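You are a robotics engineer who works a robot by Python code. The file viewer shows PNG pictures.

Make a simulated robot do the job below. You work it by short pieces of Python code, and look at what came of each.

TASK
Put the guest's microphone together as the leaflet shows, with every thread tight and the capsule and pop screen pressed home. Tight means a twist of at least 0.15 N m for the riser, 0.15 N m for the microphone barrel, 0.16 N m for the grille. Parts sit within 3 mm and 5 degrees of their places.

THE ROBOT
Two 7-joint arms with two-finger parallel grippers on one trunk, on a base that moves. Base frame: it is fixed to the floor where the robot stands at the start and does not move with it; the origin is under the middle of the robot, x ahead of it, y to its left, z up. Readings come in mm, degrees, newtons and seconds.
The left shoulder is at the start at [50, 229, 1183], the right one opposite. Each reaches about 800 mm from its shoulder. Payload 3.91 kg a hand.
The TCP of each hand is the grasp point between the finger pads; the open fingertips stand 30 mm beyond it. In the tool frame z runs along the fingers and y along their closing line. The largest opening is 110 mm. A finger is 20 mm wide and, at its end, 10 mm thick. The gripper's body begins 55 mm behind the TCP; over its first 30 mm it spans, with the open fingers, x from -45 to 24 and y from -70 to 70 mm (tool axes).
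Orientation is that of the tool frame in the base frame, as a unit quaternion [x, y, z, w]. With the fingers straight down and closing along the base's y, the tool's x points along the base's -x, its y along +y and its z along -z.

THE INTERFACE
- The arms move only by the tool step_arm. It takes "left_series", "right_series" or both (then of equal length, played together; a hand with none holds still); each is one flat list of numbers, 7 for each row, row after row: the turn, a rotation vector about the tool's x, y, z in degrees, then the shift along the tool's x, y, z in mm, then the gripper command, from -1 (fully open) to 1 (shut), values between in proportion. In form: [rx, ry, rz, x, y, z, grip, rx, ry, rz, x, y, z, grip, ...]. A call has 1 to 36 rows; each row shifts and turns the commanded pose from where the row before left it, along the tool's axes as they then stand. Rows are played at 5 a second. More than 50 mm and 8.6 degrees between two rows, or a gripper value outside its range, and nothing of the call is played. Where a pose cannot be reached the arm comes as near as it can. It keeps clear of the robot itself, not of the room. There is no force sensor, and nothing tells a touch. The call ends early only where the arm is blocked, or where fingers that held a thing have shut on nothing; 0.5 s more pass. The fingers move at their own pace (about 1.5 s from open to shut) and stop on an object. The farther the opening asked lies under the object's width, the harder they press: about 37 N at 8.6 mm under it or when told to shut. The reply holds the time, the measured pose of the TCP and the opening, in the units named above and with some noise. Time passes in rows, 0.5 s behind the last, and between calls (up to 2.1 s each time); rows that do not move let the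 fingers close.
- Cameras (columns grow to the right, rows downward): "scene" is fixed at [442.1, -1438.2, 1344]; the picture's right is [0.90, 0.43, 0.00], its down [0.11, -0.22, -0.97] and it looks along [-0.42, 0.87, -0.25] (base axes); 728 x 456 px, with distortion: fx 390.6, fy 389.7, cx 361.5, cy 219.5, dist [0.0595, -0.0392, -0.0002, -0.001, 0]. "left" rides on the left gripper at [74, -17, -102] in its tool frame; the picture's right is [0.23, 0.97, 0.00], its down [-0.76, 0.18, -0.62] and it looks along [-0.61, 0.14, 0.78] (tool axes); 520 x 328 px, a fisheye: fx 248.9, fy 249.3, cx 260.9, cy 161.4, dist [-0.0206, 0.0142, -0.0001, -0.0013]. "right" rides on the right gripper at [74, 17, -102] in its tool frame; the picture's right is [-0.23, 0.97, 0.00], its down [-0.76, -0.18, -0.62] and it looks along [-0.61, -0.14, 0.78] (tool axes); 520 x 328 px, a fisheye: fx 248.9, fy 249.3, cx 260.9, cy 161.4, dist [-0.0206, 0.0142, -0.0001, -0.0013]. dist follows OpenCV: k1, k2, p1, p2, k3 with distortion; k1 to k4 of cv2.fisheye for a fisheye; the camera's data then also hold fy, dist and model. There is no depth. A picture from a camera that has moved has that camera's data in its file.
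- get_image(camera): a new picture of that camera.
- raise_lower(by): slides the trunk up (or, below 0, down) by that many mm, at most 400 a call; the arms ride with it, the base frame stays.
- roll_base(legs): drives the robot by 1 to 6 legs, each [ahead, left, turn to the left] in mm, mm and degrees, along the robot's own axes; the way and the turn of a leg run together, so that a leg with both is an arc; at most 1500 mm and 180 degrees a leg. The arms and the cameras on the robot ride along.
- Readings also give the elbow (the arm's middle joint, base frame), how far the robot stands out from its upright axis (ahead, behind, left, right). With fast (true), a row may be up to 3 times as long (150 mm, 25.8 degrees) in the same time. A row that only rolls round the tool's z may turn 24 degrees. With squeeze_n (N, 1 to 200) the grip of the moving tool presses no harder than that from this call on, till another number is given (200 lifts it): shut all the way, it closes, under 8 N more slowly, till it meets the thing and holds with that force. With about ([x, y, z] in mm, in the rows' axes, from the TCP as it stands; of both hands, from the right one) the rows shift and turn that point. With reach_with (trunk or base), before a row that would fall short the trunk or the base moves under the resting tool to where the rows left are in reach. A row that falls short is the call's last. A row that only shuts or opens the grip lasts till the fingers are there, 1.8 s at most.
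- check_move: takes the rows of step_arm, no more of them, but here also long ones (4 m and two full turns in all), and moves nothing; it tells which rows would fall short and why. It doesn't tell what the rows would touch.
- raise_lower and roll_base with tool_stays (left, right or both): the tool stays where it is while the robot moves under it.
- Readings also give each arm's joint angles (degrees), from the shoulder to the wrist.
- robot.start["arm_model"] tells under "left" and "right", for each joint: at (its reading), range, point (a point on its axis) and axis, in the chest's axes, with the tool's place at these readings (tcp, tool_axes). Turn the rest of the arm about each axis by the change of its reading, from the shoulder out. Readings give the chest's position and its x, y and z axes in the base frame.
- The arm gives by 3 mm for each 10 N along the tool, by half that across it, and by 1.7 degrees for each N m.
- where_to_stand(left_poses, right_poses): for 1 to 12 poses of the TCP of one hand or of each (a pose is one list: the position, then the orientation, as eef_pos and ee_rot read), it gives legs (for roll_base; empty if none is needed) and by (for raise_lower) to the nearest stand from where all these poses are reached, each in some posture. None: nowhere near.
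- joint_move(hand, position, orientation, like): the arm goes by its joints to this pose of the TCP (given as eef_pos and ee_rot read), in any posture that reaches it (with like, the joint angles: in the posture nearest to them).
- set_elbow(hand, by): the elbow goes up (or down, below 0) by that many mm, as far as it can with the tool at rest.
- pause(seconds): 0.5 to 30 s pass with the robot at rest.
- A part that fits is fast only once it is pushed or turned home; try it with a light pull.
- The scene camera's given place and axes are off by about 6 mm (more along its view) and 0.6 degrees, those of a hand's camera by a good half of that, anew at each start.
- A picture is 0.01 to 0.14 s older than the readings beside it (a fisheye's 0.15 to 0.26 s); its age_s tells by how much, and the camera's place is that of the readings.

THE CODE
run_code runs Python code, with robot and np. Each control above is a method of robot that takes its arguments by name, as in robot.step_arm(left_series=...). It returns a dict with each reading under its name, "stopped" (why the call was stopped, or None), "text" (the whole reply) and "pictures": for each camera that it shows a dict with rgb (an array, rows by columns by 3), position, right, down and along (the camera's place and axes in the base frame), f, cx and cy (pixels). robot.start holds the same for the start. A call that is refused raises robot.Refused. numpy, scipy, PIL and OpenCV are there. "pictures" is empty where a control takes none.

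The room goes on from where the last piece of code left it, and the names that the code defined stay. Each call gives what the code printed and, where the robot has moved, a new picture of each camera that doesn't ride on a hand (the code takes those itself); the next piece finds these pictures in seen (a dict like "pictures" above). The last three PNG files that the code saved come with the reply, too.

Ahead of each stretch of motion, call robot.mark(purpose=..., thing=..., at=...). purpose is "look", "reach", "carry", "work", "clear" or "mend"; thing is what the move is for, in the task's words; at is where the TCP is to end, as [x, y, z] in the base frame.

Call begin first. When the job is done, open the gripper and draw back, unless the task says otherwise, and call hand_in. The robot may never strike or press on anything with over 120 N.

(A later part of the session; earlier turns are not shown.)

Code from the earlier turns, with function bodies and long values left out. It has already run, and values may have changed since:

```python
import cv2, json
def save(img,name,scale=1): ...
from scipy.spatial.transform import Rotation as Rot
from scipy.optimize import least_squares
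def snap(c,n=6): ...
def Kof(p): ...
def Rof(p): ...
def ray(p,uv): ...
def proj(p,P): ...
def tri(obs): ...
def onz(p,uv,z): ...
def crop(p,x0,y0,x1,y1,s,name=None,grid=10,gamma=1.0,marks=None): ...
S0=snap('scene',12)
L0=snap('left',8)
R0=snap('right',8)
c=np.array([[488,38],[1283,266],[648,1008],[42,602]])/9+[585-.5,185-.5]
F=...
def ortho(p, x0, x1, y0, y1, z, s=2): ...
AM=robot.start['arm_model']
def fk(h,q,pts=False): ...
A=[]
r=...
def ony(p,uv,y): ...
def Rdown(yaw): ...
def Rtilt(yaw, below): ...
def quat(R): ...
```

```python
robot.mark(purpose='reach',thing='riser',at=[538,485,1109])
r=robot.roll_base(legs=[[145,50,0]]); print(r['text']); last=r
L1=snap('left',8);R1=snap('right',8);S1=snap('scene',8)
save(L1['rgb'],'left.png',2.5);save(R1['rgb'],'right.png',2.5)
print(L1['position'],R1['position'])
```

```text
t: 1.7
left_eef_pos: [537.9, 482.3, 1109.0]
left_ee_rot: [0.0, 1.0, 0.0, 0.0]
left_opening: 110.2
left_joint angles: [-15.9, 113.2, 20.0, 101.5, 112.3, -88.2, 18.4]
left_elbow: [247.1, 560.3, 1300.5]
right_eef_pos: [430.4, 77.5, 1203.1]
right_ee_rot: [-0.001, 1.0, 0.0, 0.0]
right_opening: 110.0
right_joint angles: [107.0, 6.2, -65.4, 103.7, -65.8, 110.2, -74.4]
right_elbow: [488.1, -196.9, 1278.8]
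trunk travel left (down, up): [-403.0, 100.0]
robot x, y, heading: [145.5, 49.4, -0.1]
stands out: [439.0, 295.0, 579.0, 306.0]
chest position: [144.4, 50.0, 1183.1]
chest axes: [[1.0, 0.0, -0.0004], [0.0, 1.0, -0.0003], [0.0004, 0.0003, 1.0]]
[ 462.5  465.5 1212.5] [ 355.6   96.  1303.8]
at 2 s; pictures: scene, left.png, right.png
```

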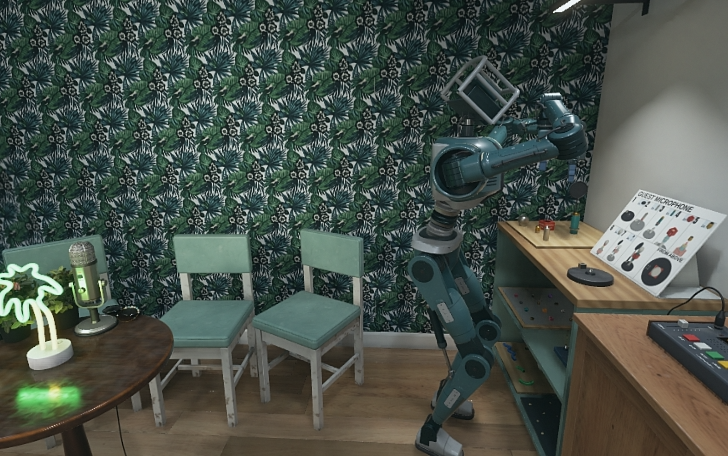

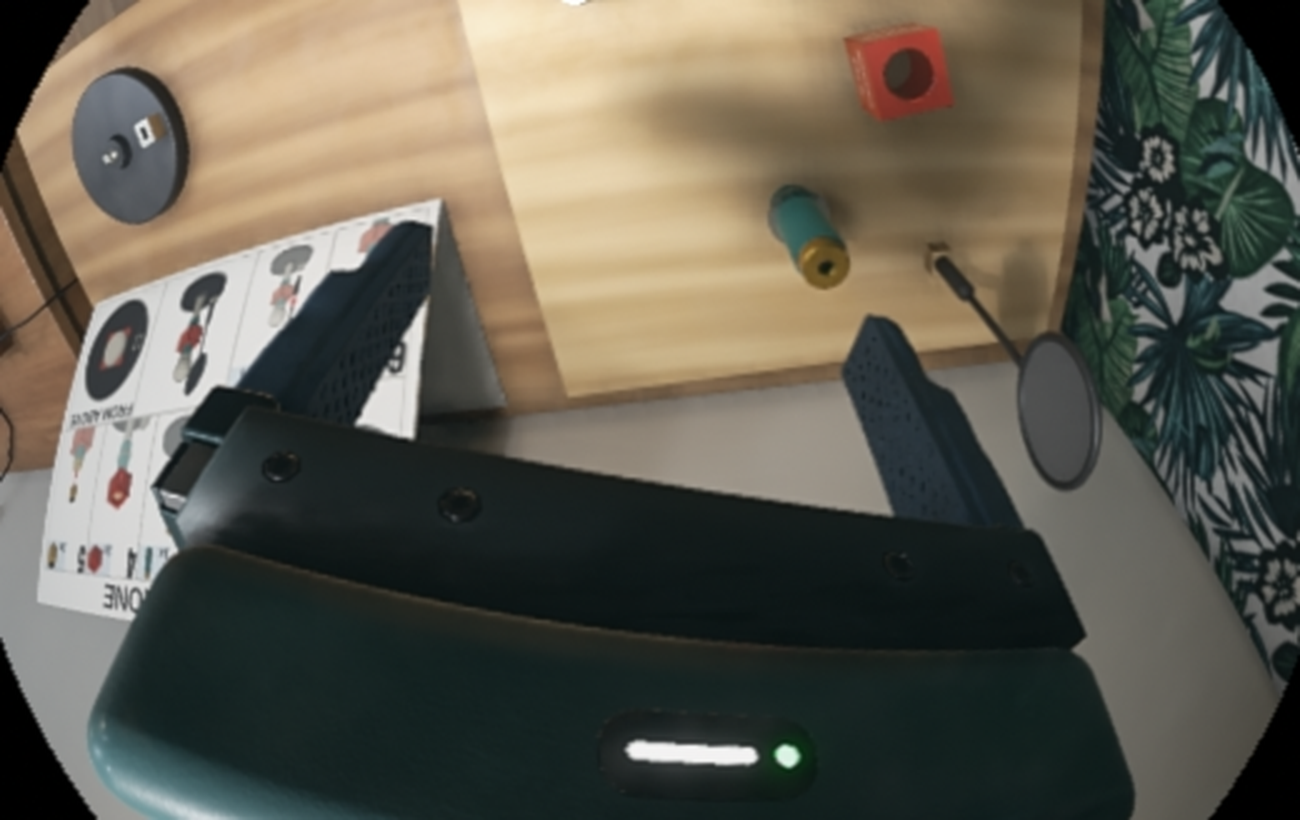

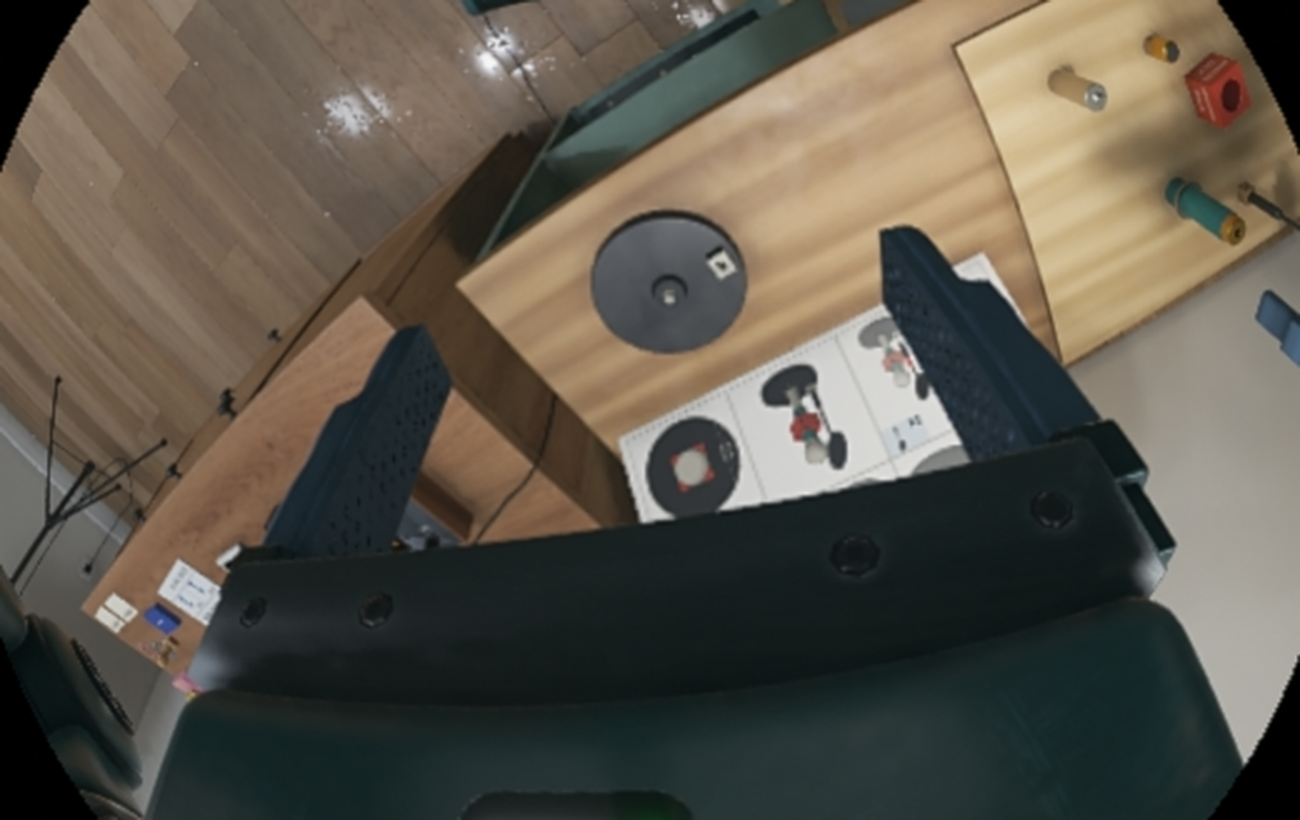

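```python
from scipy.spatial.transform import Slerp
CMD={'left':[np.array([537.9,483.6,1109.3]),Rdown(0),110.],'right':[np.array([430.8,77.7,1203.1]),Rdown(0.03),110.]}
def g_of(o): return float(np.clip(1-2*o/110.,-1,1))
def rows_from(h,poses):
    p,R,o=CMD[h]; rows=[]
    for (p1,R1_,o1) in poses:
        rows+=list(Rot.from_matrix(R.T@R1_).as_rotvec(degrees=True))+list(R.T@(np.array(p1)-p))+[g_of(o1)]
        p,R=np.array(p1,float),R1_
    return [round(float(x),5) for x in rows]
def plan(h,wps,v=42,w=8.0,wz=20,n=None,blend=1.0,start=None):
    # wps: (pos,R,opening[,speed]); polyline with smoothed corners and eased ends
    s0=start or CMD[h]
    P=[s0[0]]+[np.array(x[0],float) for x in wps]; Rs=[s0[1]]+[x[1] for x in wps]; O=[s0[2]]+[x[2] for x in wps]
    rv=[Rot.from_matrix(Rs[i].T@Rs[i+1]).as_rotvec(degrees=True) for i in range(len(wps))]
    pure=all(np.hypot(*r[:2])<1e-4 for r in rv)
    T=[0]
    for i,x in enumerate(wps):
        vv=x[3] if len(x)>3 else v
        T.append(T[-1]+max(np.linalg.norm(P[i+1]-P[i])/vv,np.linalg.norm(rv[i])/(wz if pure else w),0.3))
    T=np.array(T); sl=Slerp(T,Rot.from_matrix(Rs)); P=np.array(P)
    tot=T[-1]+2*blend; N=n or int(np.ceil(tot)); out=[]
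    for k in range(1,N+1):
        t=np.clip(-blend+tot*k/N+np.linspace(-blend,blend,21),0,T[-1])
        out.append((np.array([np.interp(t,T,P[:,j]).mean() for j in range(3)]),sl(t).mean().as_matrix(),float(np.interp(t,T,O).mean())))
    out[-1]=(P[-1].copy(),Rs[-1],O[-1])
    return out
LOG=[]
def report(r):
    ch=np.array(r['chest position'])
    for h in ['left','right']:
        p=np.array(r[h+'_eef_pos']);R=Rot.from_quat(r[h+'_ee_rot']).as_matrix(); q=r[h+'_joint angles']; T,Rf=fk(h,q)
        print(h,'cmd',CMD[h][0],'err',p-CMD[h][0],'rot',Rot.from_matrix(R@CMD[h][1].T).as_rotvec(degrees=True),'| fk',T+CH-CMD[h][0],Rot.from_matrix(Rf@CMD[h][1].T).as_rotvec(degrees=True),'open',r[h+'_opening'],'\n    q',q,'elbow',r[h+'_elbow'])
    print('t',r['t'],'chest',ch,'stopped',r['stopped'])
CH=np.array([144.0,49.3,1183.0])
def go(left=None,right=None,quiet=False,**kw):
    global last
    a={}
    if left and right:
        n=max(len(left),len(right)); left=left+[left[-1]]*(n-len(left)); right=right+[right[-1]]*(n-len(right))
    if left: a['left_series']=rows_from('left',left)
    if right: a['right_series']=rows_from('right',right)
    r=robot.step_arm(**a,**kw)
    if left: CMD['left']=[np.array(left[-1][0],float),left[-1][1],left[-1][2]]
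    if right: CMD['right']=[np.array(right[-1][0],float),right[-1][1],right[-1][2]]
    last=r; LOG.append(({k:v for k,v in r.items() if k!='pictures'},{h:list(CMD[h]) for h in CMD}))
    if not quiet: report(r)
    if r['stopped']: print(r['text'])
    return r
def chk(left=None,right=None):
    a={}
    if left and right:
        n=max(len(left),len(right)); left=left+[left[-1]]*(n-len(left)); right=right+[right[-1]]*(n-len(right))
    if left: a['left_series']=rows_from('left',left)
    if right: a['right_series']=rows_from('right',right)
    print(robot.check_move(**a)['text'])
RH=Rtilt(21,26); nvec=np.array([np.cos(np.radians(21)),np.sin(np.radians(21)),0]); vvec=np.array([-nvec[1],nvec[0],0]); Z=np.array([0,0,1.])
ph=np.array([605,53,831])-42*nvec-30*RH[:,2]; print(ph)
pr=plan('right',[((480,50,1020),Rtilt(12,48),110),(ph+45*Z-15*nvec,RH,70),(ph,RH,70)])
pl=plan('left',[((480,440,1030),Rdown(55),90),((462,424,950),Rdown(95),55),((462,424,880),Rdown(95),55)])
print(len(pr),len(pl)); chk(right=pr); chk(left=pl)
print(robot.get_image(camera='left')['pictures']['left']['position'])
```

```text
[540.62  28.29 844.15]
12 9
right hand would fall short: row 10, 11 (row 10: joint 3, 5 at its end (1 is at the shoulder); short by 38.0 mm and 4.0 degrees; another posture of the arm reaches the last pose; with reach_with the robot looks for a place from which the rows are in reach)
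every row is in reach
[ 462.5  465.5 1212.5]
at 2 s; pictures: scene
```

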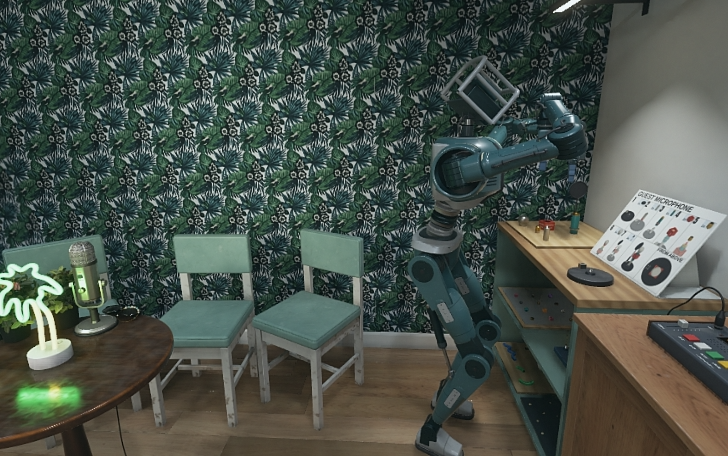

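```python
def swivel(h,q):
    T,R,P=fk(h,q,True); s,e,w=P[1],P[3],P[5]; a=(w-s)/np.linalg.norm(w-s); d=-Z+a*a[2]; d/=np.linalg.norm(d); o=np.cross(a,d)*(1 if h=='left' else -1)
    return np.degrees(np.arctan2((e-s)@o,(e-s)@d))
def ik(h,p,R,q0,sw=None):
    rg=np.array(AM[h]['range'])
    def f(q):
        T,Rt=fk(h,q); r=np.r_[T+CH-p,Rot.from_matrix(Rt@R.T).as_rotvec(degrees=True)*5]
        return np.r_[r,(swivel(h,q)-sw)*.5] if sw is not None else np.r_[r,(q-q0)*.003]
    r=least_squares(f,np.clip(q0,rg[:,0]+.1,rg[:,1]-.1),bounds=(rg[:,0],rg[:,1]),max_nfev=60)
    return r.x,np.linalg.norm(r.fun[:6]),fk(h,r.x,True)[2][3]+CH
print(swivel('right',last['right_joint angles']),swivel('left',last['left_joint angles']))
for yaw in [21,45,70]:
    R=Rtilt(yaw,26); d=np.array([np.cos(np.radians(yaw)),np.sin(np.radians(yaw)),0]); p=np.array([605,53,831])-42*d-30*R[:,2]
    for sw in [20,50,80]:
        for q0 in ([20,30,-60,100,0,0,0],[20,30,-60,100,-120,40,0],[20,30,-60,100,100,40,0]):
            q,e,el=ik('right',p,R,np.array(q0,float),sw)
            if e<1: print(yaw,sw,q.round(0),el.round(0))
    pr=plan('right',[((490,30,1020),Rtilt(yaw/2,48),110),(p+45*Z-15*d,R,70),(p,R,70)]); chk(right=pr)
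```

```text
86.99695631115236 105.68992583921825
21 20 [  1.  21. -51. 118. -28. -50.  47.] [ 209. -277.  888.]
21 20 [  1.  21. -51. 118. -28. -50.  47.] [ 209. -277.  888.]
21 20 [   1.   21.  -51.  118.  152.   50. -133.] [ 209. -277.  888.]
21 50 [ 26.  32. -79. 118. -28. -63.  74.] [ 318. -327.  939.]
21 50 [ 26.  32. -79. 118. -28. -63.  74.] [ 318. -327.  939.]
21 50 [  26.   32.  -79.  118.  152.   63. -106.] [ 318. -327.  939.]
21 80 [  55.   30. -111.  118.  -23.  -74.   99.] [ 420. -317. 1019.]
21 80 [  55.   30. -111.  118.  -23.  -74.   99.] [ 420. -317. 1019.]
21 80 [  55.   30. -111.  118.  157.   74.  -81.] [ 420. -317. 1019.]
right hand would fall short: row 10, 11 (row 10: joint 3, 5 at its end (1 is at the shoulder); short by 40.0 mm and 5.0 degrees; another posture of the arm reaches the last pose; with reach_with the robot looks for a place from which the rows are in reach)
45 20 [ -6.  19. -27. 116.  32. -40. -20.] [ 181. -271.  886.]
45 20 [ -6.  19. -27. 116.  32. -40. -20.] [ 181. -271.  886.]
45 20 [ -6.  19. -27. 116.  32. -40. -20.] [ 181. -271.  886.]
45 50 [ 12.  38. -52. 116.  12. -29.  23.] [ 258. -359.  938.]
45 50 [ 12.  38. -52. 116.  12. -29.  23.] [ 258. -359.  938.]
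45 50 [ 12.  38. -52. 116.  12. -29.  23.] [ 258. -359.  938.]
45 80 [ 44.  46. -91. 116. -19. -31.  75.] [ 352. -391. 1019.]
45 80 [ 44.  46. -91. 116. -19. -31.  75.] [ 352. -391. 1019.]
45 80 [ 44.  46. -91. 116. -19. -31.  75.] [ 352. -391. 1019.]
right hand would fall short: row 9, 10, 11, 12, 13 (row 9: joint 5 at its end (1 is at the shoulder); short by 14.0 mm and 3.0 degrees; another posture of the arm reaches the last pose; with reach_with the robot looks for a place from which the rows are in reach)
70 20 [  5.  15. -15. 102.  69. -64. -60.] [ 237. -255.  885.]
70 20 [   5.   15.  -15.  102. -111.   64.  120.] [ 237. -255.  885.]
70 20 [  5.  15. -15. 102.  69. -64. -60.] [ 237. -255.  885.]
70 50 [ 16.  35. -39. 102. -97.  41. 127.] [ 280. -349.  937.]
70 50 [ 16.  35. -39. 102. -97.  41. 127.] [ 280. -349.  937.]
70 50 [ 16.  35. -39. 102.  83. -41. -53.] [ 280. -349.  937.]
70 80 [ 42.  48. -76. 102. -75.  17. 123.] [ 345. -397. 1020.]
70 80 [ 42.  48. -76. 102. -75.  17. 123.] [ 345. -397. 1020.]
70 80 [ 42.  48. -76. 102. 105. -17. -57.] [ 345. -397. 1020.]
every row is in reach
at 2 s; pictures: scene
```

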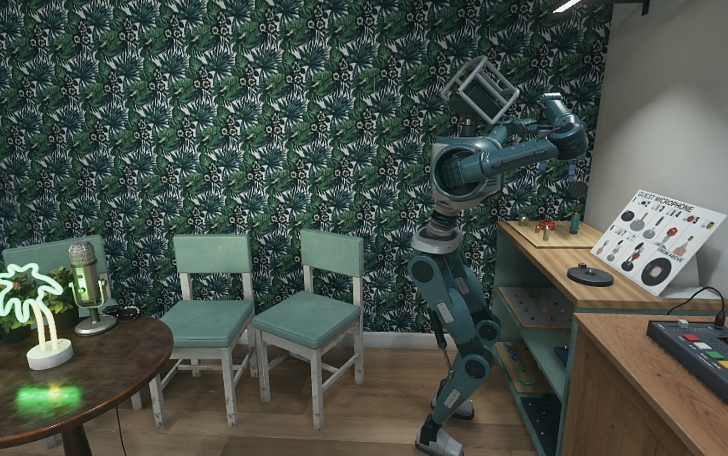

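```python
pA=ph+130*Z-20*nvec
qA,e,el=ik('right',pA,RH,np.array([26,32,-79,118,-28,-63,74.]),45); print(pA,qA,e,el)
q0=np.array(last['right_joint angles'])
for s in np.linspace(0,1,9):
    T,R,P=fk('right',q0+s*(qA-q0),True); print((T+CH).round(0),R[:,2],(P[3]+CH).round(0))
```

```text
[521.95  21.12 974.15] [ 29.23  29.71 -68.39 138.78 -13.68 -81.95  56.97] 1.2874514873530053e-13 [ 336.37 -317.21  943.62]
[ 431.   78. 1203.] [-0.  0. -1.] [ 488. -195. 1282.]
[ 387.  128. 1179.] [-0.35  0.34 -0.87] [ 499. -211. 1230.]
[ 357.  166. 1194.] [-0.58  0.62 -0.53] [ 501. -227. 1178.]
[ 360.  188. 1228.] [-0.58  0.81 -0.09] [ 493. -242. 1127.]
[ 402.  190. 1250.] [-0.32  0.9   0.28] [ 476. -258. 1078.]
[ 466.  173. 1236.] [0.1  0.89 0.44] [ 450. -273. 1034.]
[ 525.  138. 1176.] [0.53 0.78 0.33] [ 418. -288.  997.]
[ 549.   86. 1079.] [ 0.81  0.59 -0.01] [ 379. -303.  966.]
[522.  21. 974.] [ 0.84  0.32 -0.44] [ 336. -317.  944.]
at 2 s; pictures: none, as the robot has not moved
```

```python
robot.mark(purpose='reach',thing='microphone base',at=[round(float(x)) for x in ph])
pA=ph+115*Z-12*nvec
r=robot.joint_move(hand='right',position=[float(x) for x in pA],orientation=[float(x) for x in quat(RH)],like=[float(x) for x in qA]); last=r
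CMD['right']=[pA.copy(),RH,110.]; report(r)
R2=snap('right',10); L1b=snap('left',8); print(R2['position'],L1b['position'])
save(R2['rgb'][::-1,::-1],'right.png',3)
```

```text
left cmd [ 537.9  483.6 1109.3] err [ 0.4  0.4 -0.3] rot [0.   0.   0.11] | fk [0.1  0.   0.93] [-0.03 -0.01  0.07] open 110.2 
    q [-15.9, 113.2, 20.1, 101.4, 112.4, -88.3, 18.4] elbow [247.1, 560.3, 1300.5]
right cmd [529.41  23.99 959.15] err [ 0.89  1.21 -0.15] rot [-0.14 -0.01  0.1 ] | fk [0.09 0.7  1.2 ] [-0.07 -0.11  0.24] open 110.0 
    q [42.4, 33.0, -81.5, 135.9, -12.2, -81.6, 70.1] elbow [378.3, -330.7, 982.8]
t 6.5 chest [ 144.7   50.  1182.9] stopped None
[406.3  -4.  937.4] [ 462.8  465.5 1213. ]
at 7 s; pictures: scene, right.png
```

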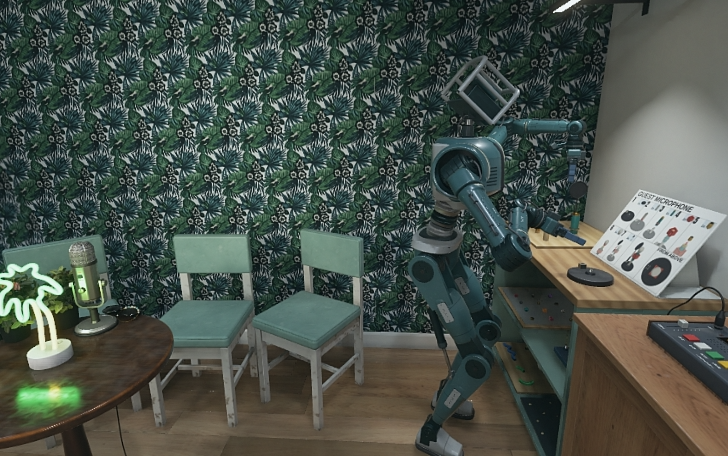

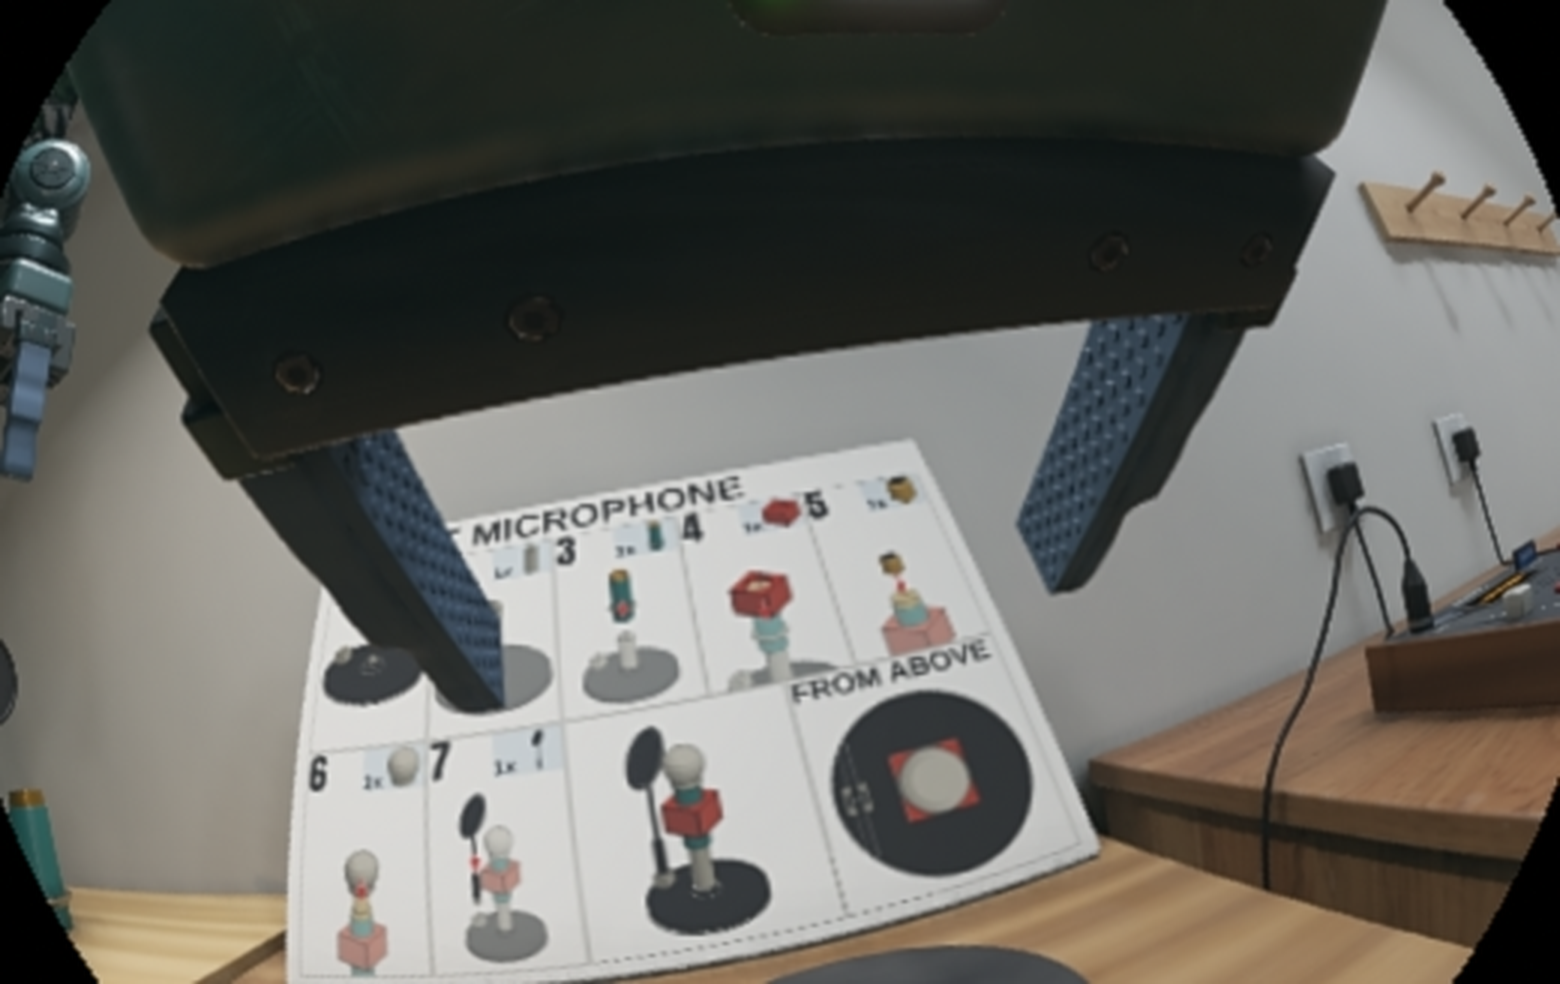

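```python
V={}
def keep(name,h,n=8):
    p=snap(h,n); p['hand']=h
    if h!='scene':
        p['cmd']=[CMD[h][0].copy(),CMD[h][1].copy()]; p['q']=last[h+'_joint angles']; p['tcp']=np.array(last[h+'_eef_pos']); p['rot']=last[h+'_ee_rot']; p['open']=last[h+'_opening']
    V[name]=p; return p
for nme,p,h,rr in [('L0',L0,'left',robot.start),('R0',R0,'right',robot.start),('L1',L1b,'left',last),('R2',R2,'right',last)]:
    p['hand']=h;p['q']=rr[h+'_joint angles']; p['tcp']=np.array(rr[h+'_eef_pos']); p['rot']=rr[h+'_ee_rot'];V[nme]=p
R1.update(hand='right',q=R0['q'],tcp=np.array([430.4,77.5,1203.1]),rot=R0['rot']);V['R1']=R1
robot.mark(purpose='reach',thing='riser',at=[462,424,880])
r=go(left=plan('left',[((470,430,990),Rdown(70),75)]),right=plan('right',[(ph+40*Z-4*nvec,RH,85)],v=25))
keep('L2','left');keep('R3','right')
save(V['L2']['rgb'],'left.png',2.5);save(V['R3']['rgb'],'right.png',2.5)
```

```text
Traceback (most recent call last):
  File "code12", line 12, in <module>
    r=go(left=plan('left',[((470,430,990),Rdown(70),75)]),right=plan('right',[(ph+40*Z-4*nvec,RH,85)],v=25))
  File "code8", line 43, in go
    r=robot.step_arm(**a,**kw)
Refused: row 2 steps farther than a row can; nothing moved
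at 7 s; pictures: scene
```

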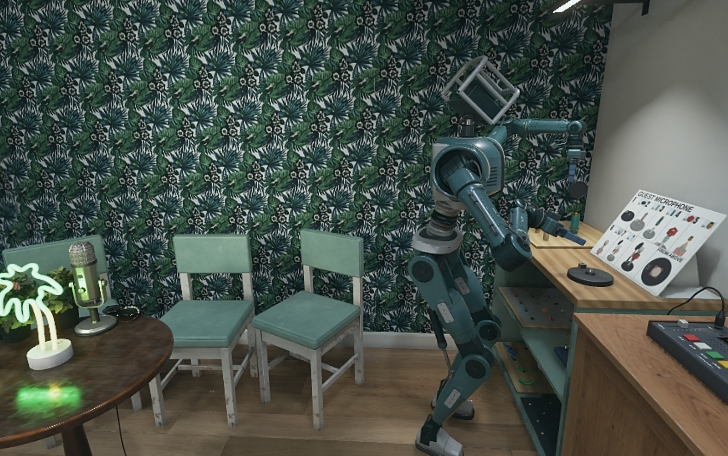

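```python
_plan=plan
def plan(h,wps,wz=8.3,w=8.3,**k): return _plan(h,wps,wz=wz,w=w,**k)
pl=plan('left',[((470,430,990),Rdown(70),75)])
r=go(left=pl,right=plan('right',[(ph+40*Z-4*nvec,RH,85)],n=len(pl)))
keep('L2','left');keep('R3','right')
save(V['L2']['rgb'],'left.png',2.5);save(V['R3']['rgb'],'right.png',2.5)
```

```text
left cmd [470. 430. 990.] err [ 0.4 -0.4  0.5] rot [ 0.    0.   -0.11] | fk [ 0.16 -0.92  0.76] [-0.04 -0.04 -0.13] open 75.3 
    q [-4.7, 103.1, -3.0, 125.6, 96.3, -76.1, 104.9] elbow [220.3, 580.1, 1249.0]
right cmd [536.88  26.85 884.15] err [0.62 1.05 0.05] rot [-0.29 -0.1   0.16] | fk [ 0.49  0.68 -0.42] [-0.28 -0.12  0.23] open 85.0 
    q [36.3, 33.4, -85.8, 124.6, -22.5, -70.8, 76.2] elbow [354.4, -334.8, 965.2]
t 9.2 chest [ 144.7   49.9 1183.1] stopped None
at 9 s; pictures: scene, left.png, right.png
```

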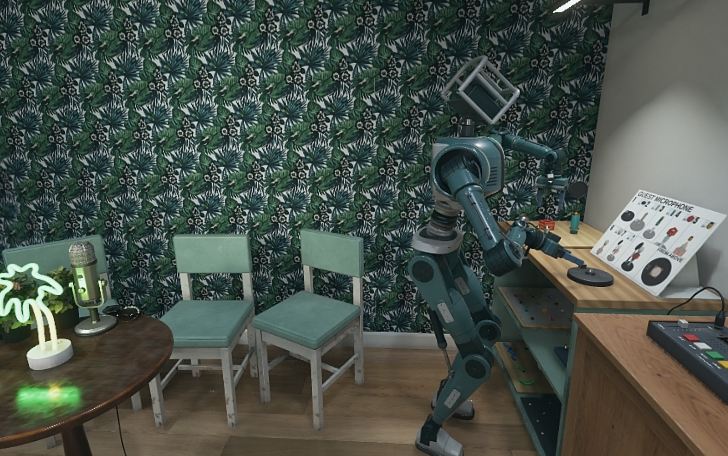

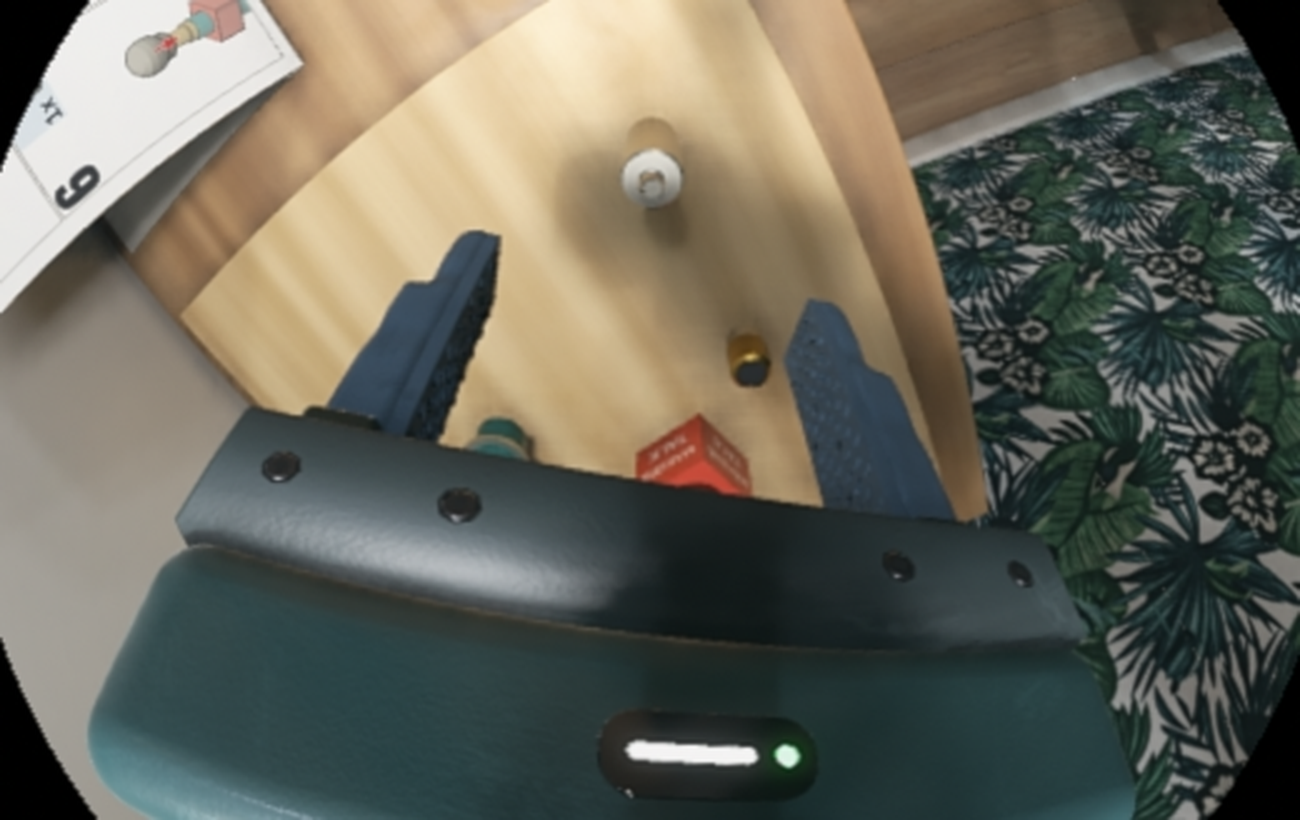

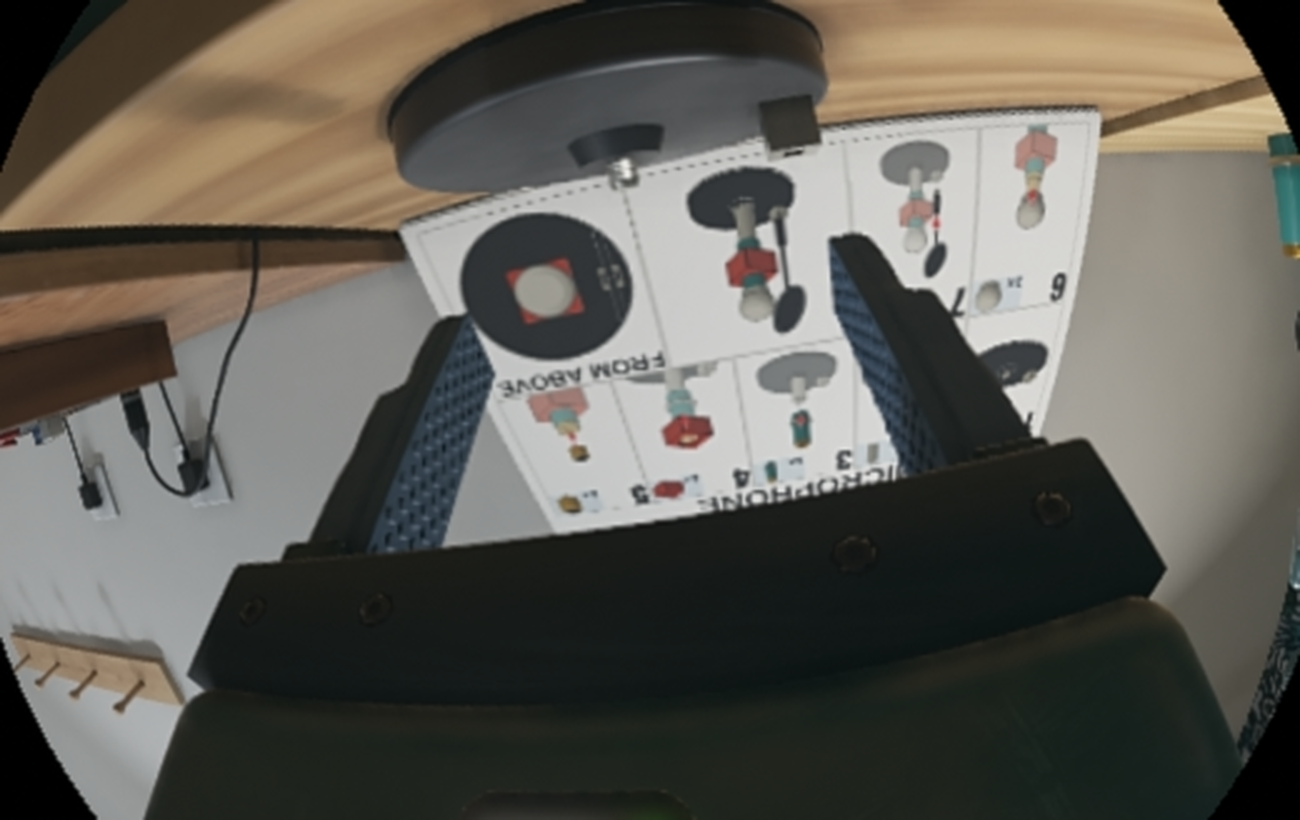

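```python
crop(V['R3'],145,0,345,100,7,'a.png',gamma=.7)
crop(V['L2'],170,30,350,200,7,'b.png')
crop(V['L1'],295,0,450,200,6,'c.png')
for k,p in V.items():
    T,R=fk(p['hand'],p['q']); ch=CH if k not in('L0','R0') else np.array([0,0,1183.])
    print(k,'fk-tcp',T+ch-p['tcp'],'cam in tool(fk)',R.T@(p['position']-T-ch),Rot.from_matrix(R.T@Rof(p)).as_euler('ZYX',degrees=True))
```

```text
L0 fk-tcp [ 0.31 -0.9   0.31] cam in tool(fk) [  73.65  -17.25 -102.35] [ 76.94   0.04 -38.59]
R0 fk-tcp [-0.32  0.55 -0.28] cam in tool(fk) [  73.5    18.38 -101.78] [103.14   0.09 -38.63]
L1 fk-tcp [-0.3  -0.4   1.23] cam in tool(fk) [  75.2   -18.06 -102.78] [ 76.83   0.   -38.64]
R2 fk-tcp [-0.8  -0.52  1.35] cam in tool(fk) [  75.36   17.94 -102.6 ] [103.19  -0.09 -38.6 ]
R1 fk-tcp [ 0.18  0.75 -0.08] cam in tool(fk) [  75.1    17.78 -100.68] [103.16  -0.06 -38.61]
L2 fk-tcp [-0.24 -0.52  0.26] cam in tool(fk) [  75.26  -16.52 -102.  ] [ 76.68   0.06 -38.61]
R3 fk-tcp [-0.12 -0.36 -0.47] cam in tool(fk) [  74.49   19.42 -101.4 ] [103.23  -0.1  -38.66]
at 9 s; pictures: a.png, b.png, c.png
```

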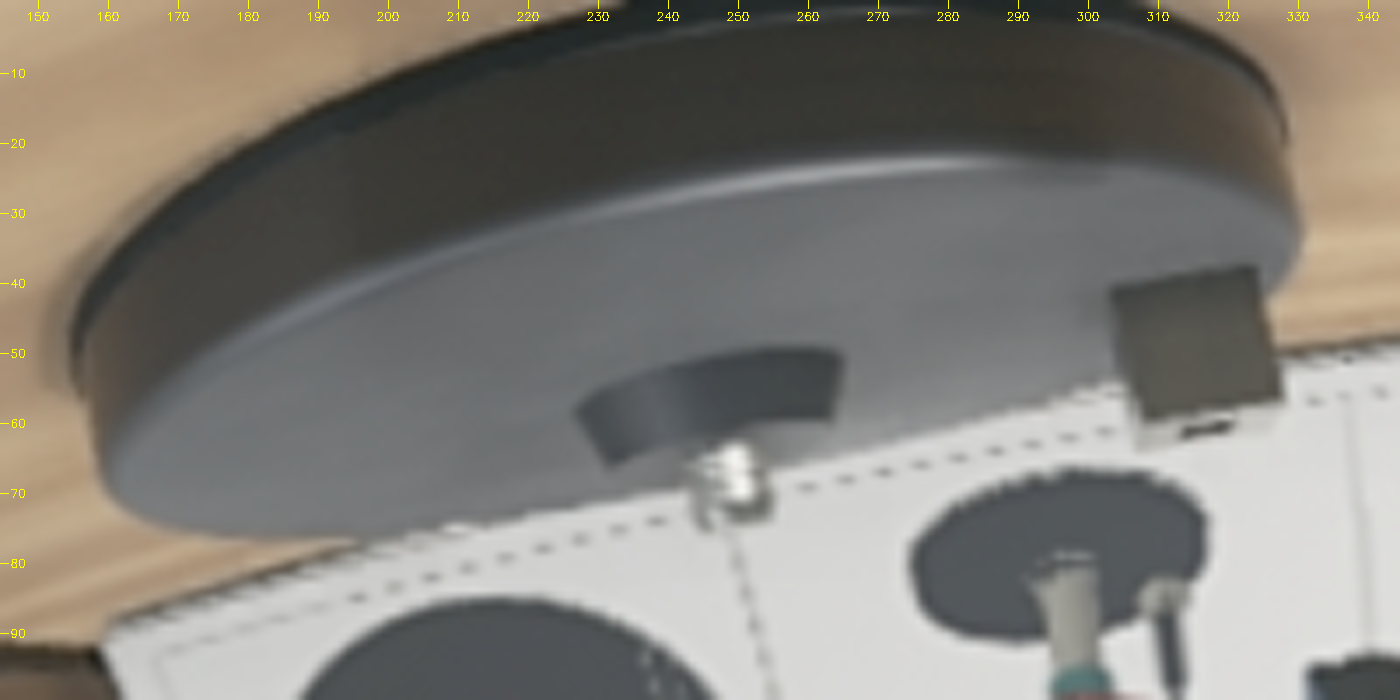

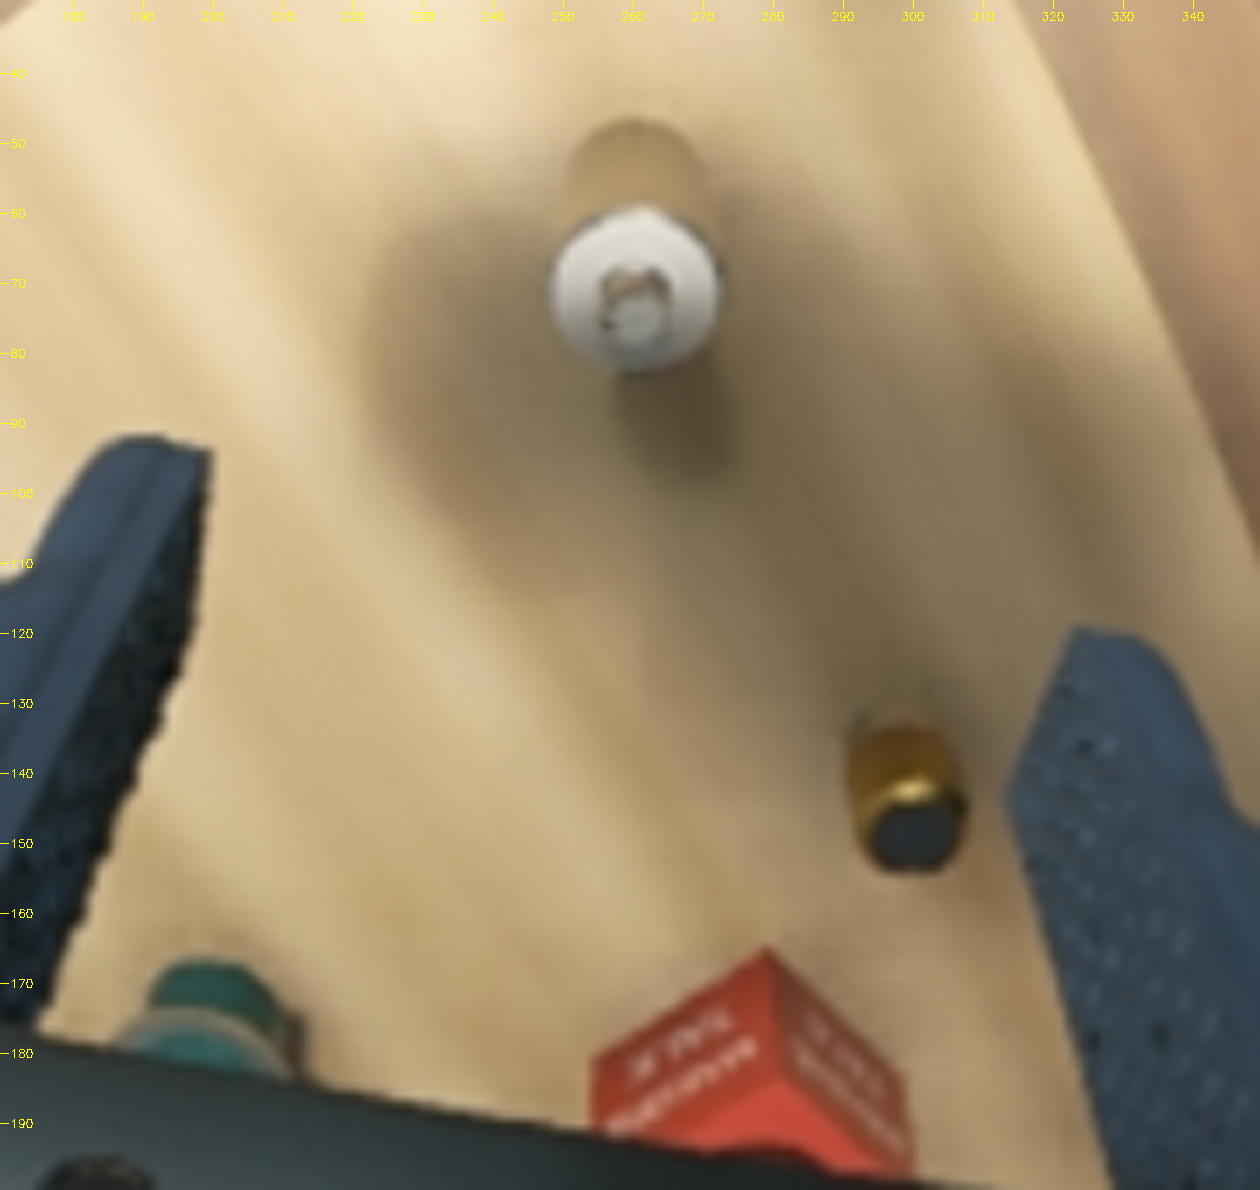

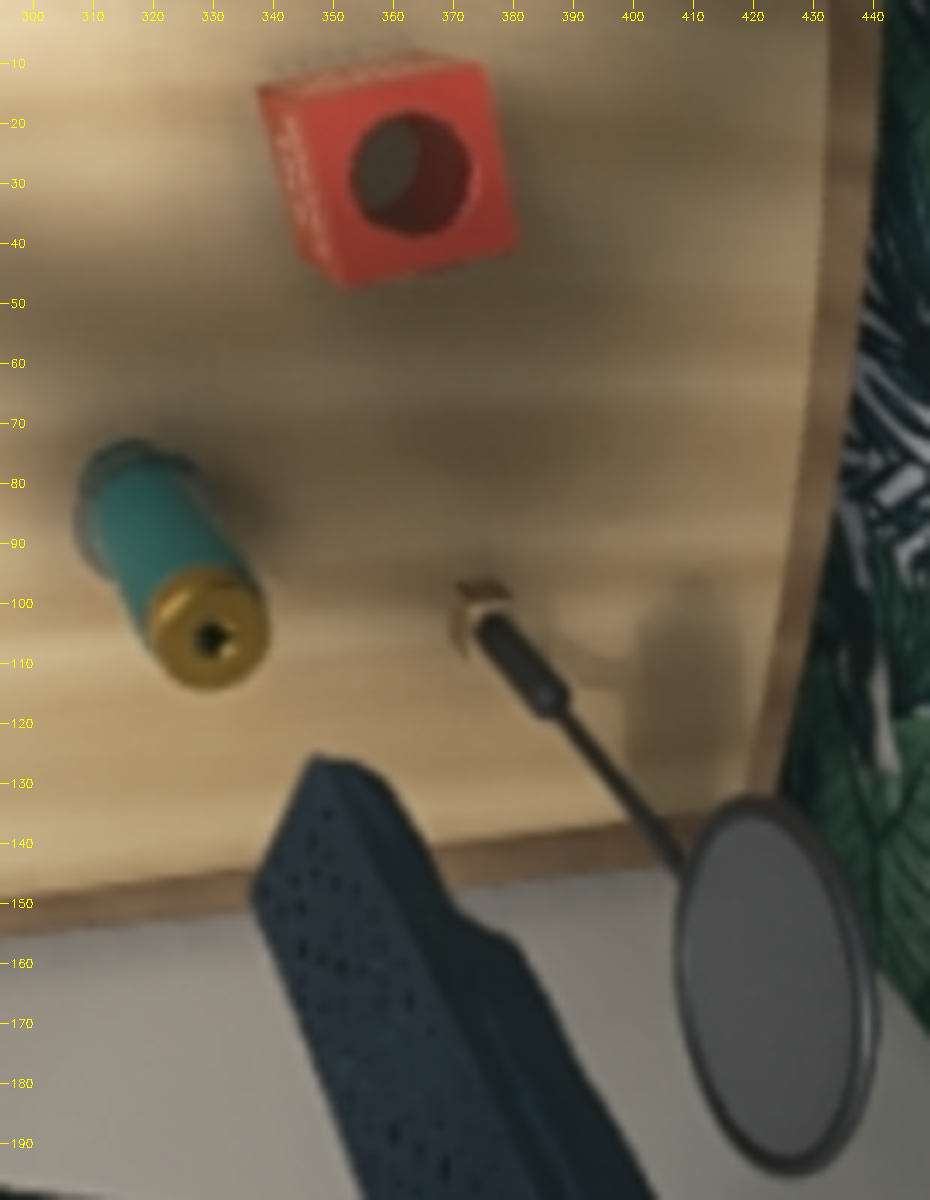

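```python
from scipy.sparse import lil_matrix
from scipy.ndimage import map_coordinates, gaussian_filter
MNT={'left':(np.array([74.,-17.2,-102.]),Rot.from_euler('ZYX',[76.9,0,-38.6],degrees=True).as_matrix()),'right':(np.array([74.,17.2,-102.]),Rot.from_euler('ZYX',[103.1,0,-38.6],degrees=True).as_matrix())}
S0['hand']='scene';V['S0']=S0
def basepose(k):
    p=V[k]
    if 'bp' not in p:
        T,R=fk(p['hand'],p['q']); ch=CH if k not in('L0','R0') else np.array([0,0,1183.]); t,Rm=MNT[p['hand']]
        Rc=Rof(p)@Rm.T; Rr=Rot.from_matrix([R,Rot.from_quat(p['rot']).as_matrix(),Rc]).mean().as_matrix()
        p['bp']=(0.35*(T+ch)+0.45*p['tcp']+0.2*(p['position']-Rc@t),Rr)
    return p['bp']
PAR={'m_left':np.zeros(6),'m_right':np.zeros(6),'m_scene':np.zeros(6)}
PRI={'m_left':(np.zeros(6),np.r_[[2.5]*3,[.3]*3]),'m_right':(np.zeros(6),np.r_[[2.5]*3,[.3]*3]),'m_scene':(np.zeros(6),np.r_[[6]*3,[.6]*3])}
def rv(x): return cv2.Rodrigues(np.radians(np.array(x,float)))[0]
def tool(k,P=None):
    P=P or PAR; T,R=basepose(k); d=P.get('v_'+V[k].get('same',k),np.zeros(6)); return T+d[:3],rv(d[3:])@R
def cam(k,P=None):
    P=P or PAR; p=V[k]; m=P['m_'+p['hand']]; o={x:p[x] for x in ('f','fy','cx','cy','dist','model','rgb')}
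    if p['hand']=='scene': pos=p['position']+m[:3]; Rc=rv(m[3:])@Rof(p)
    else:
        T,R=tool(k,P); t,Rm=MNT[p['hand']]; pos=T+R@(t+m[:3]); Rc=R@rv(m[3:])@Rm
    o.update(position=pos,right=Rc[:,0],down=Rc[:,1],along=Rc[:,2],R=Rc); return o
_Rof=Rof
def Rof(p): return p['R'] if 'R' in p else _Rof(p)
def mask(k):
    p=V[k]; m=np.full(p['rgb'].shape[:2],255,np.uint8)
    if p['hand']=='scene': return m
    c_=cam(k);T,R=tool(k);o=p.get('open',110)/2
    def box(x,y,z):
        g=np.stack(np.meshgrid(np.linspace(*x,12),np.linspace(*y,60),np.linspace(*z,30)),-1).reshape(-1,3)
        for u,v in proj(c_,g@R.T+T): cv2.circle(m,(int(u),int(v)),8,0,-1)
    for s in(1,-1): box((-10,10),(s*o,s*(o+14)),(-55,30)); box((-10,10),(s*o,s*(o+25)),(-55,3))
    box((-45,24),(-75,75),(-85,-55)); m[222:]=0
    yy,xx=np.mgrid[:328,:520]; m[np.hypot(xx-260,yy-162)>268]=0
    return m
PTS={ # name: {view:uv}
'riser':dict(L0=(243.8,94.1),R0=(449,98.8),L2=(260.2,70.9),R1=(437.3,38.3)),
'caps':dict(L0=(320.2,83.3),R0=(476.8,76.6),L2=(300.2,149),S0=(537.2,225.5)),
'flag':dict(L0=(357.2,115.5),R0=(495.6,89.5),L1=(363,28.6),S0=(546.5,220.5)),
'barrel':dict(L0=(324.8,185.4),R0=(492.3,139.3),L1=(330,105.7),S0=(575.5,212)),
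'corner':dict(L0=(191,52),R0=(402,78.5),S0=(536,245.5)),
'sock':dict(L0=(82.7,118.3),R0=(317.7,154.8),S0=(582,263.3),R3=(317,60.8),R1=(288,105.7),L1=(57,52.8)),
'flagb':dict(L0=(336,98),L2=(279.2,164.8),R0=(480,81.5),L1=(337.3,14)),
}
X3={k:tri([(cam(v),np.array(uv)) for v,uv in o.items()])[0] for k,o in PTS.items()}
for k,o in PTS.items(): print(k,*tri([(cam(v),np.array(uv)) for v,uv in o.items()]))
for k in ['L0','L2','R0','R3']:
    T,R=tool(k);o=V[k].get('open',110.1)/2; print(k,proj(cam(k),np.array([[10,-o,30],[-10,-o,30],[10,o,30],[-10,o,30]])@R.T+T).ravel())
lf=[tri([(cam(v),np.array(uv)) for v,uv in o.items()]) for o in [dict(L1=(176.5,79.5),L2=(121,26),R3=(440,44),R1=(394,101)),dict(R3=(159.3,89),R1=(247.3,175),R2=(153,43.5),S0=c[2]),dict(R2=(215,181),L1=(15,240),S0=c[1])]]
print(lf)
def rect(k,O,a,b,W,H,s):
    X,Y=np.meshgrid(np.arange(W)*s,np.arange(H)*s); uv=proj(cam(k),O+X[...,None]*a+Y[...,None]*b).astype(np.float32)
    return cv2.remap(V[k]['rgb'],uv[...,0],uv[...,1],cv2.INTER_CUBIC),cv2.remap(mask(k),uv[...,0],uv[...,1],cv2.INTER_NEAREST)
a=lf[1][0]-lf[0][0];a/=np.linalg.norm(a);b=lf[1][0]-lf[2][0];b-=a*(a@b);Lh=np.linalg.norm(b);b/=Lh
PL={'leaf':((lf[0][0]-b*(Lh+15)-a*15,a,b,470,380,1.),['R2','R3','R1','L1','L2','S0']),
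'wall':((nvec*200+vvec*628+Z*1250,nvec,-Z,370,400,2.),['L0','L1','L2']),
'floor':((np.array([600,300,0.]),np.array([0,-1.,0]),np.array([-1.,0,0]),400,200,4.),['R0','R1'])}
ims=[]
for nme,(pl_,vs) in PL.items():
    for k in vs:
        im,m=rect(k,*pl_); im=(im*(0.3+0.7*(m>0))[...,None]).astype(np.uint8); z=np.zeros((400,470,3),np.uint8); z[:im.shape[0],:im.shape[1]]=im; ims.append(z)
ims.append(ims[0]*0)
save(np.vstack([np.hstack(ims[i:i+3]) for i in range(0,12,3)]),'a.png')
```

```text
riser [468.94 425.23 870.97] [-0.47  1.31 -1.85  0.26  1.3   1.06 -1.37  0.45]
caps [431.19 538.89 844.2 ] [-0.28  0.41 -2.12  0.54  2.29  1.07  4.56  2.34]
flag [463.71 617.71 858.68] [ 0.39  1.34 -0.99 -0.01  0.72 -2.25  3.66  1.29]
barrel [574.6  585.97 921.5 ] [-0.18  1.8   0.14 -0.5   0.5  -2.05  3.29  0.83]
corner [430.01 325.99 817.01] [-0.51 -1.06  1.02 -0.53  2.97  0.59]
sock [588.13  99.73 832.6 ] [-0.32  0.47 -0.12 -0.97  4.12  2.79  0.41  0.73  0.16 -1.   -0.38 -1.74]
flagb [460.63 588.63 810.64] [ 0.    0.85  1.1   0.92 -2.8  -0.03 -0.1   0.22]
L0 [173.95  93.01 172.47 121.61 347.71 128.97 336.06 153.17]
L2 [201.99  97.54 198.69 126.16 323.55 122.83 312.87 148.23]
R0 [174.09 128.97 185.74 153.17 347.85  93.01 349.33 121.61]
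R3 [191.29 124.56 202.28 149.63 327.75  96.21 330.52 124.85]
[(array([632.99, 352.89, 804.43]), array([ 0.2 , -0.74,  0.2 ,  1.1 , -0.94,  1.16, -1.87, -1.  ])), (array([771.66, -41.44, 804.24]), array([ 0.4 ,  2.05, -0.99, -2.89,  1.16,  0.07,  0.85,  3.12])), (array([ 911.61,   14.07, 1065.25]), array([ 3.65,  1.01, -2.99, -1.3 ,  2.43,  3.6 ]))]
at 9 s; pictures: a.png
```

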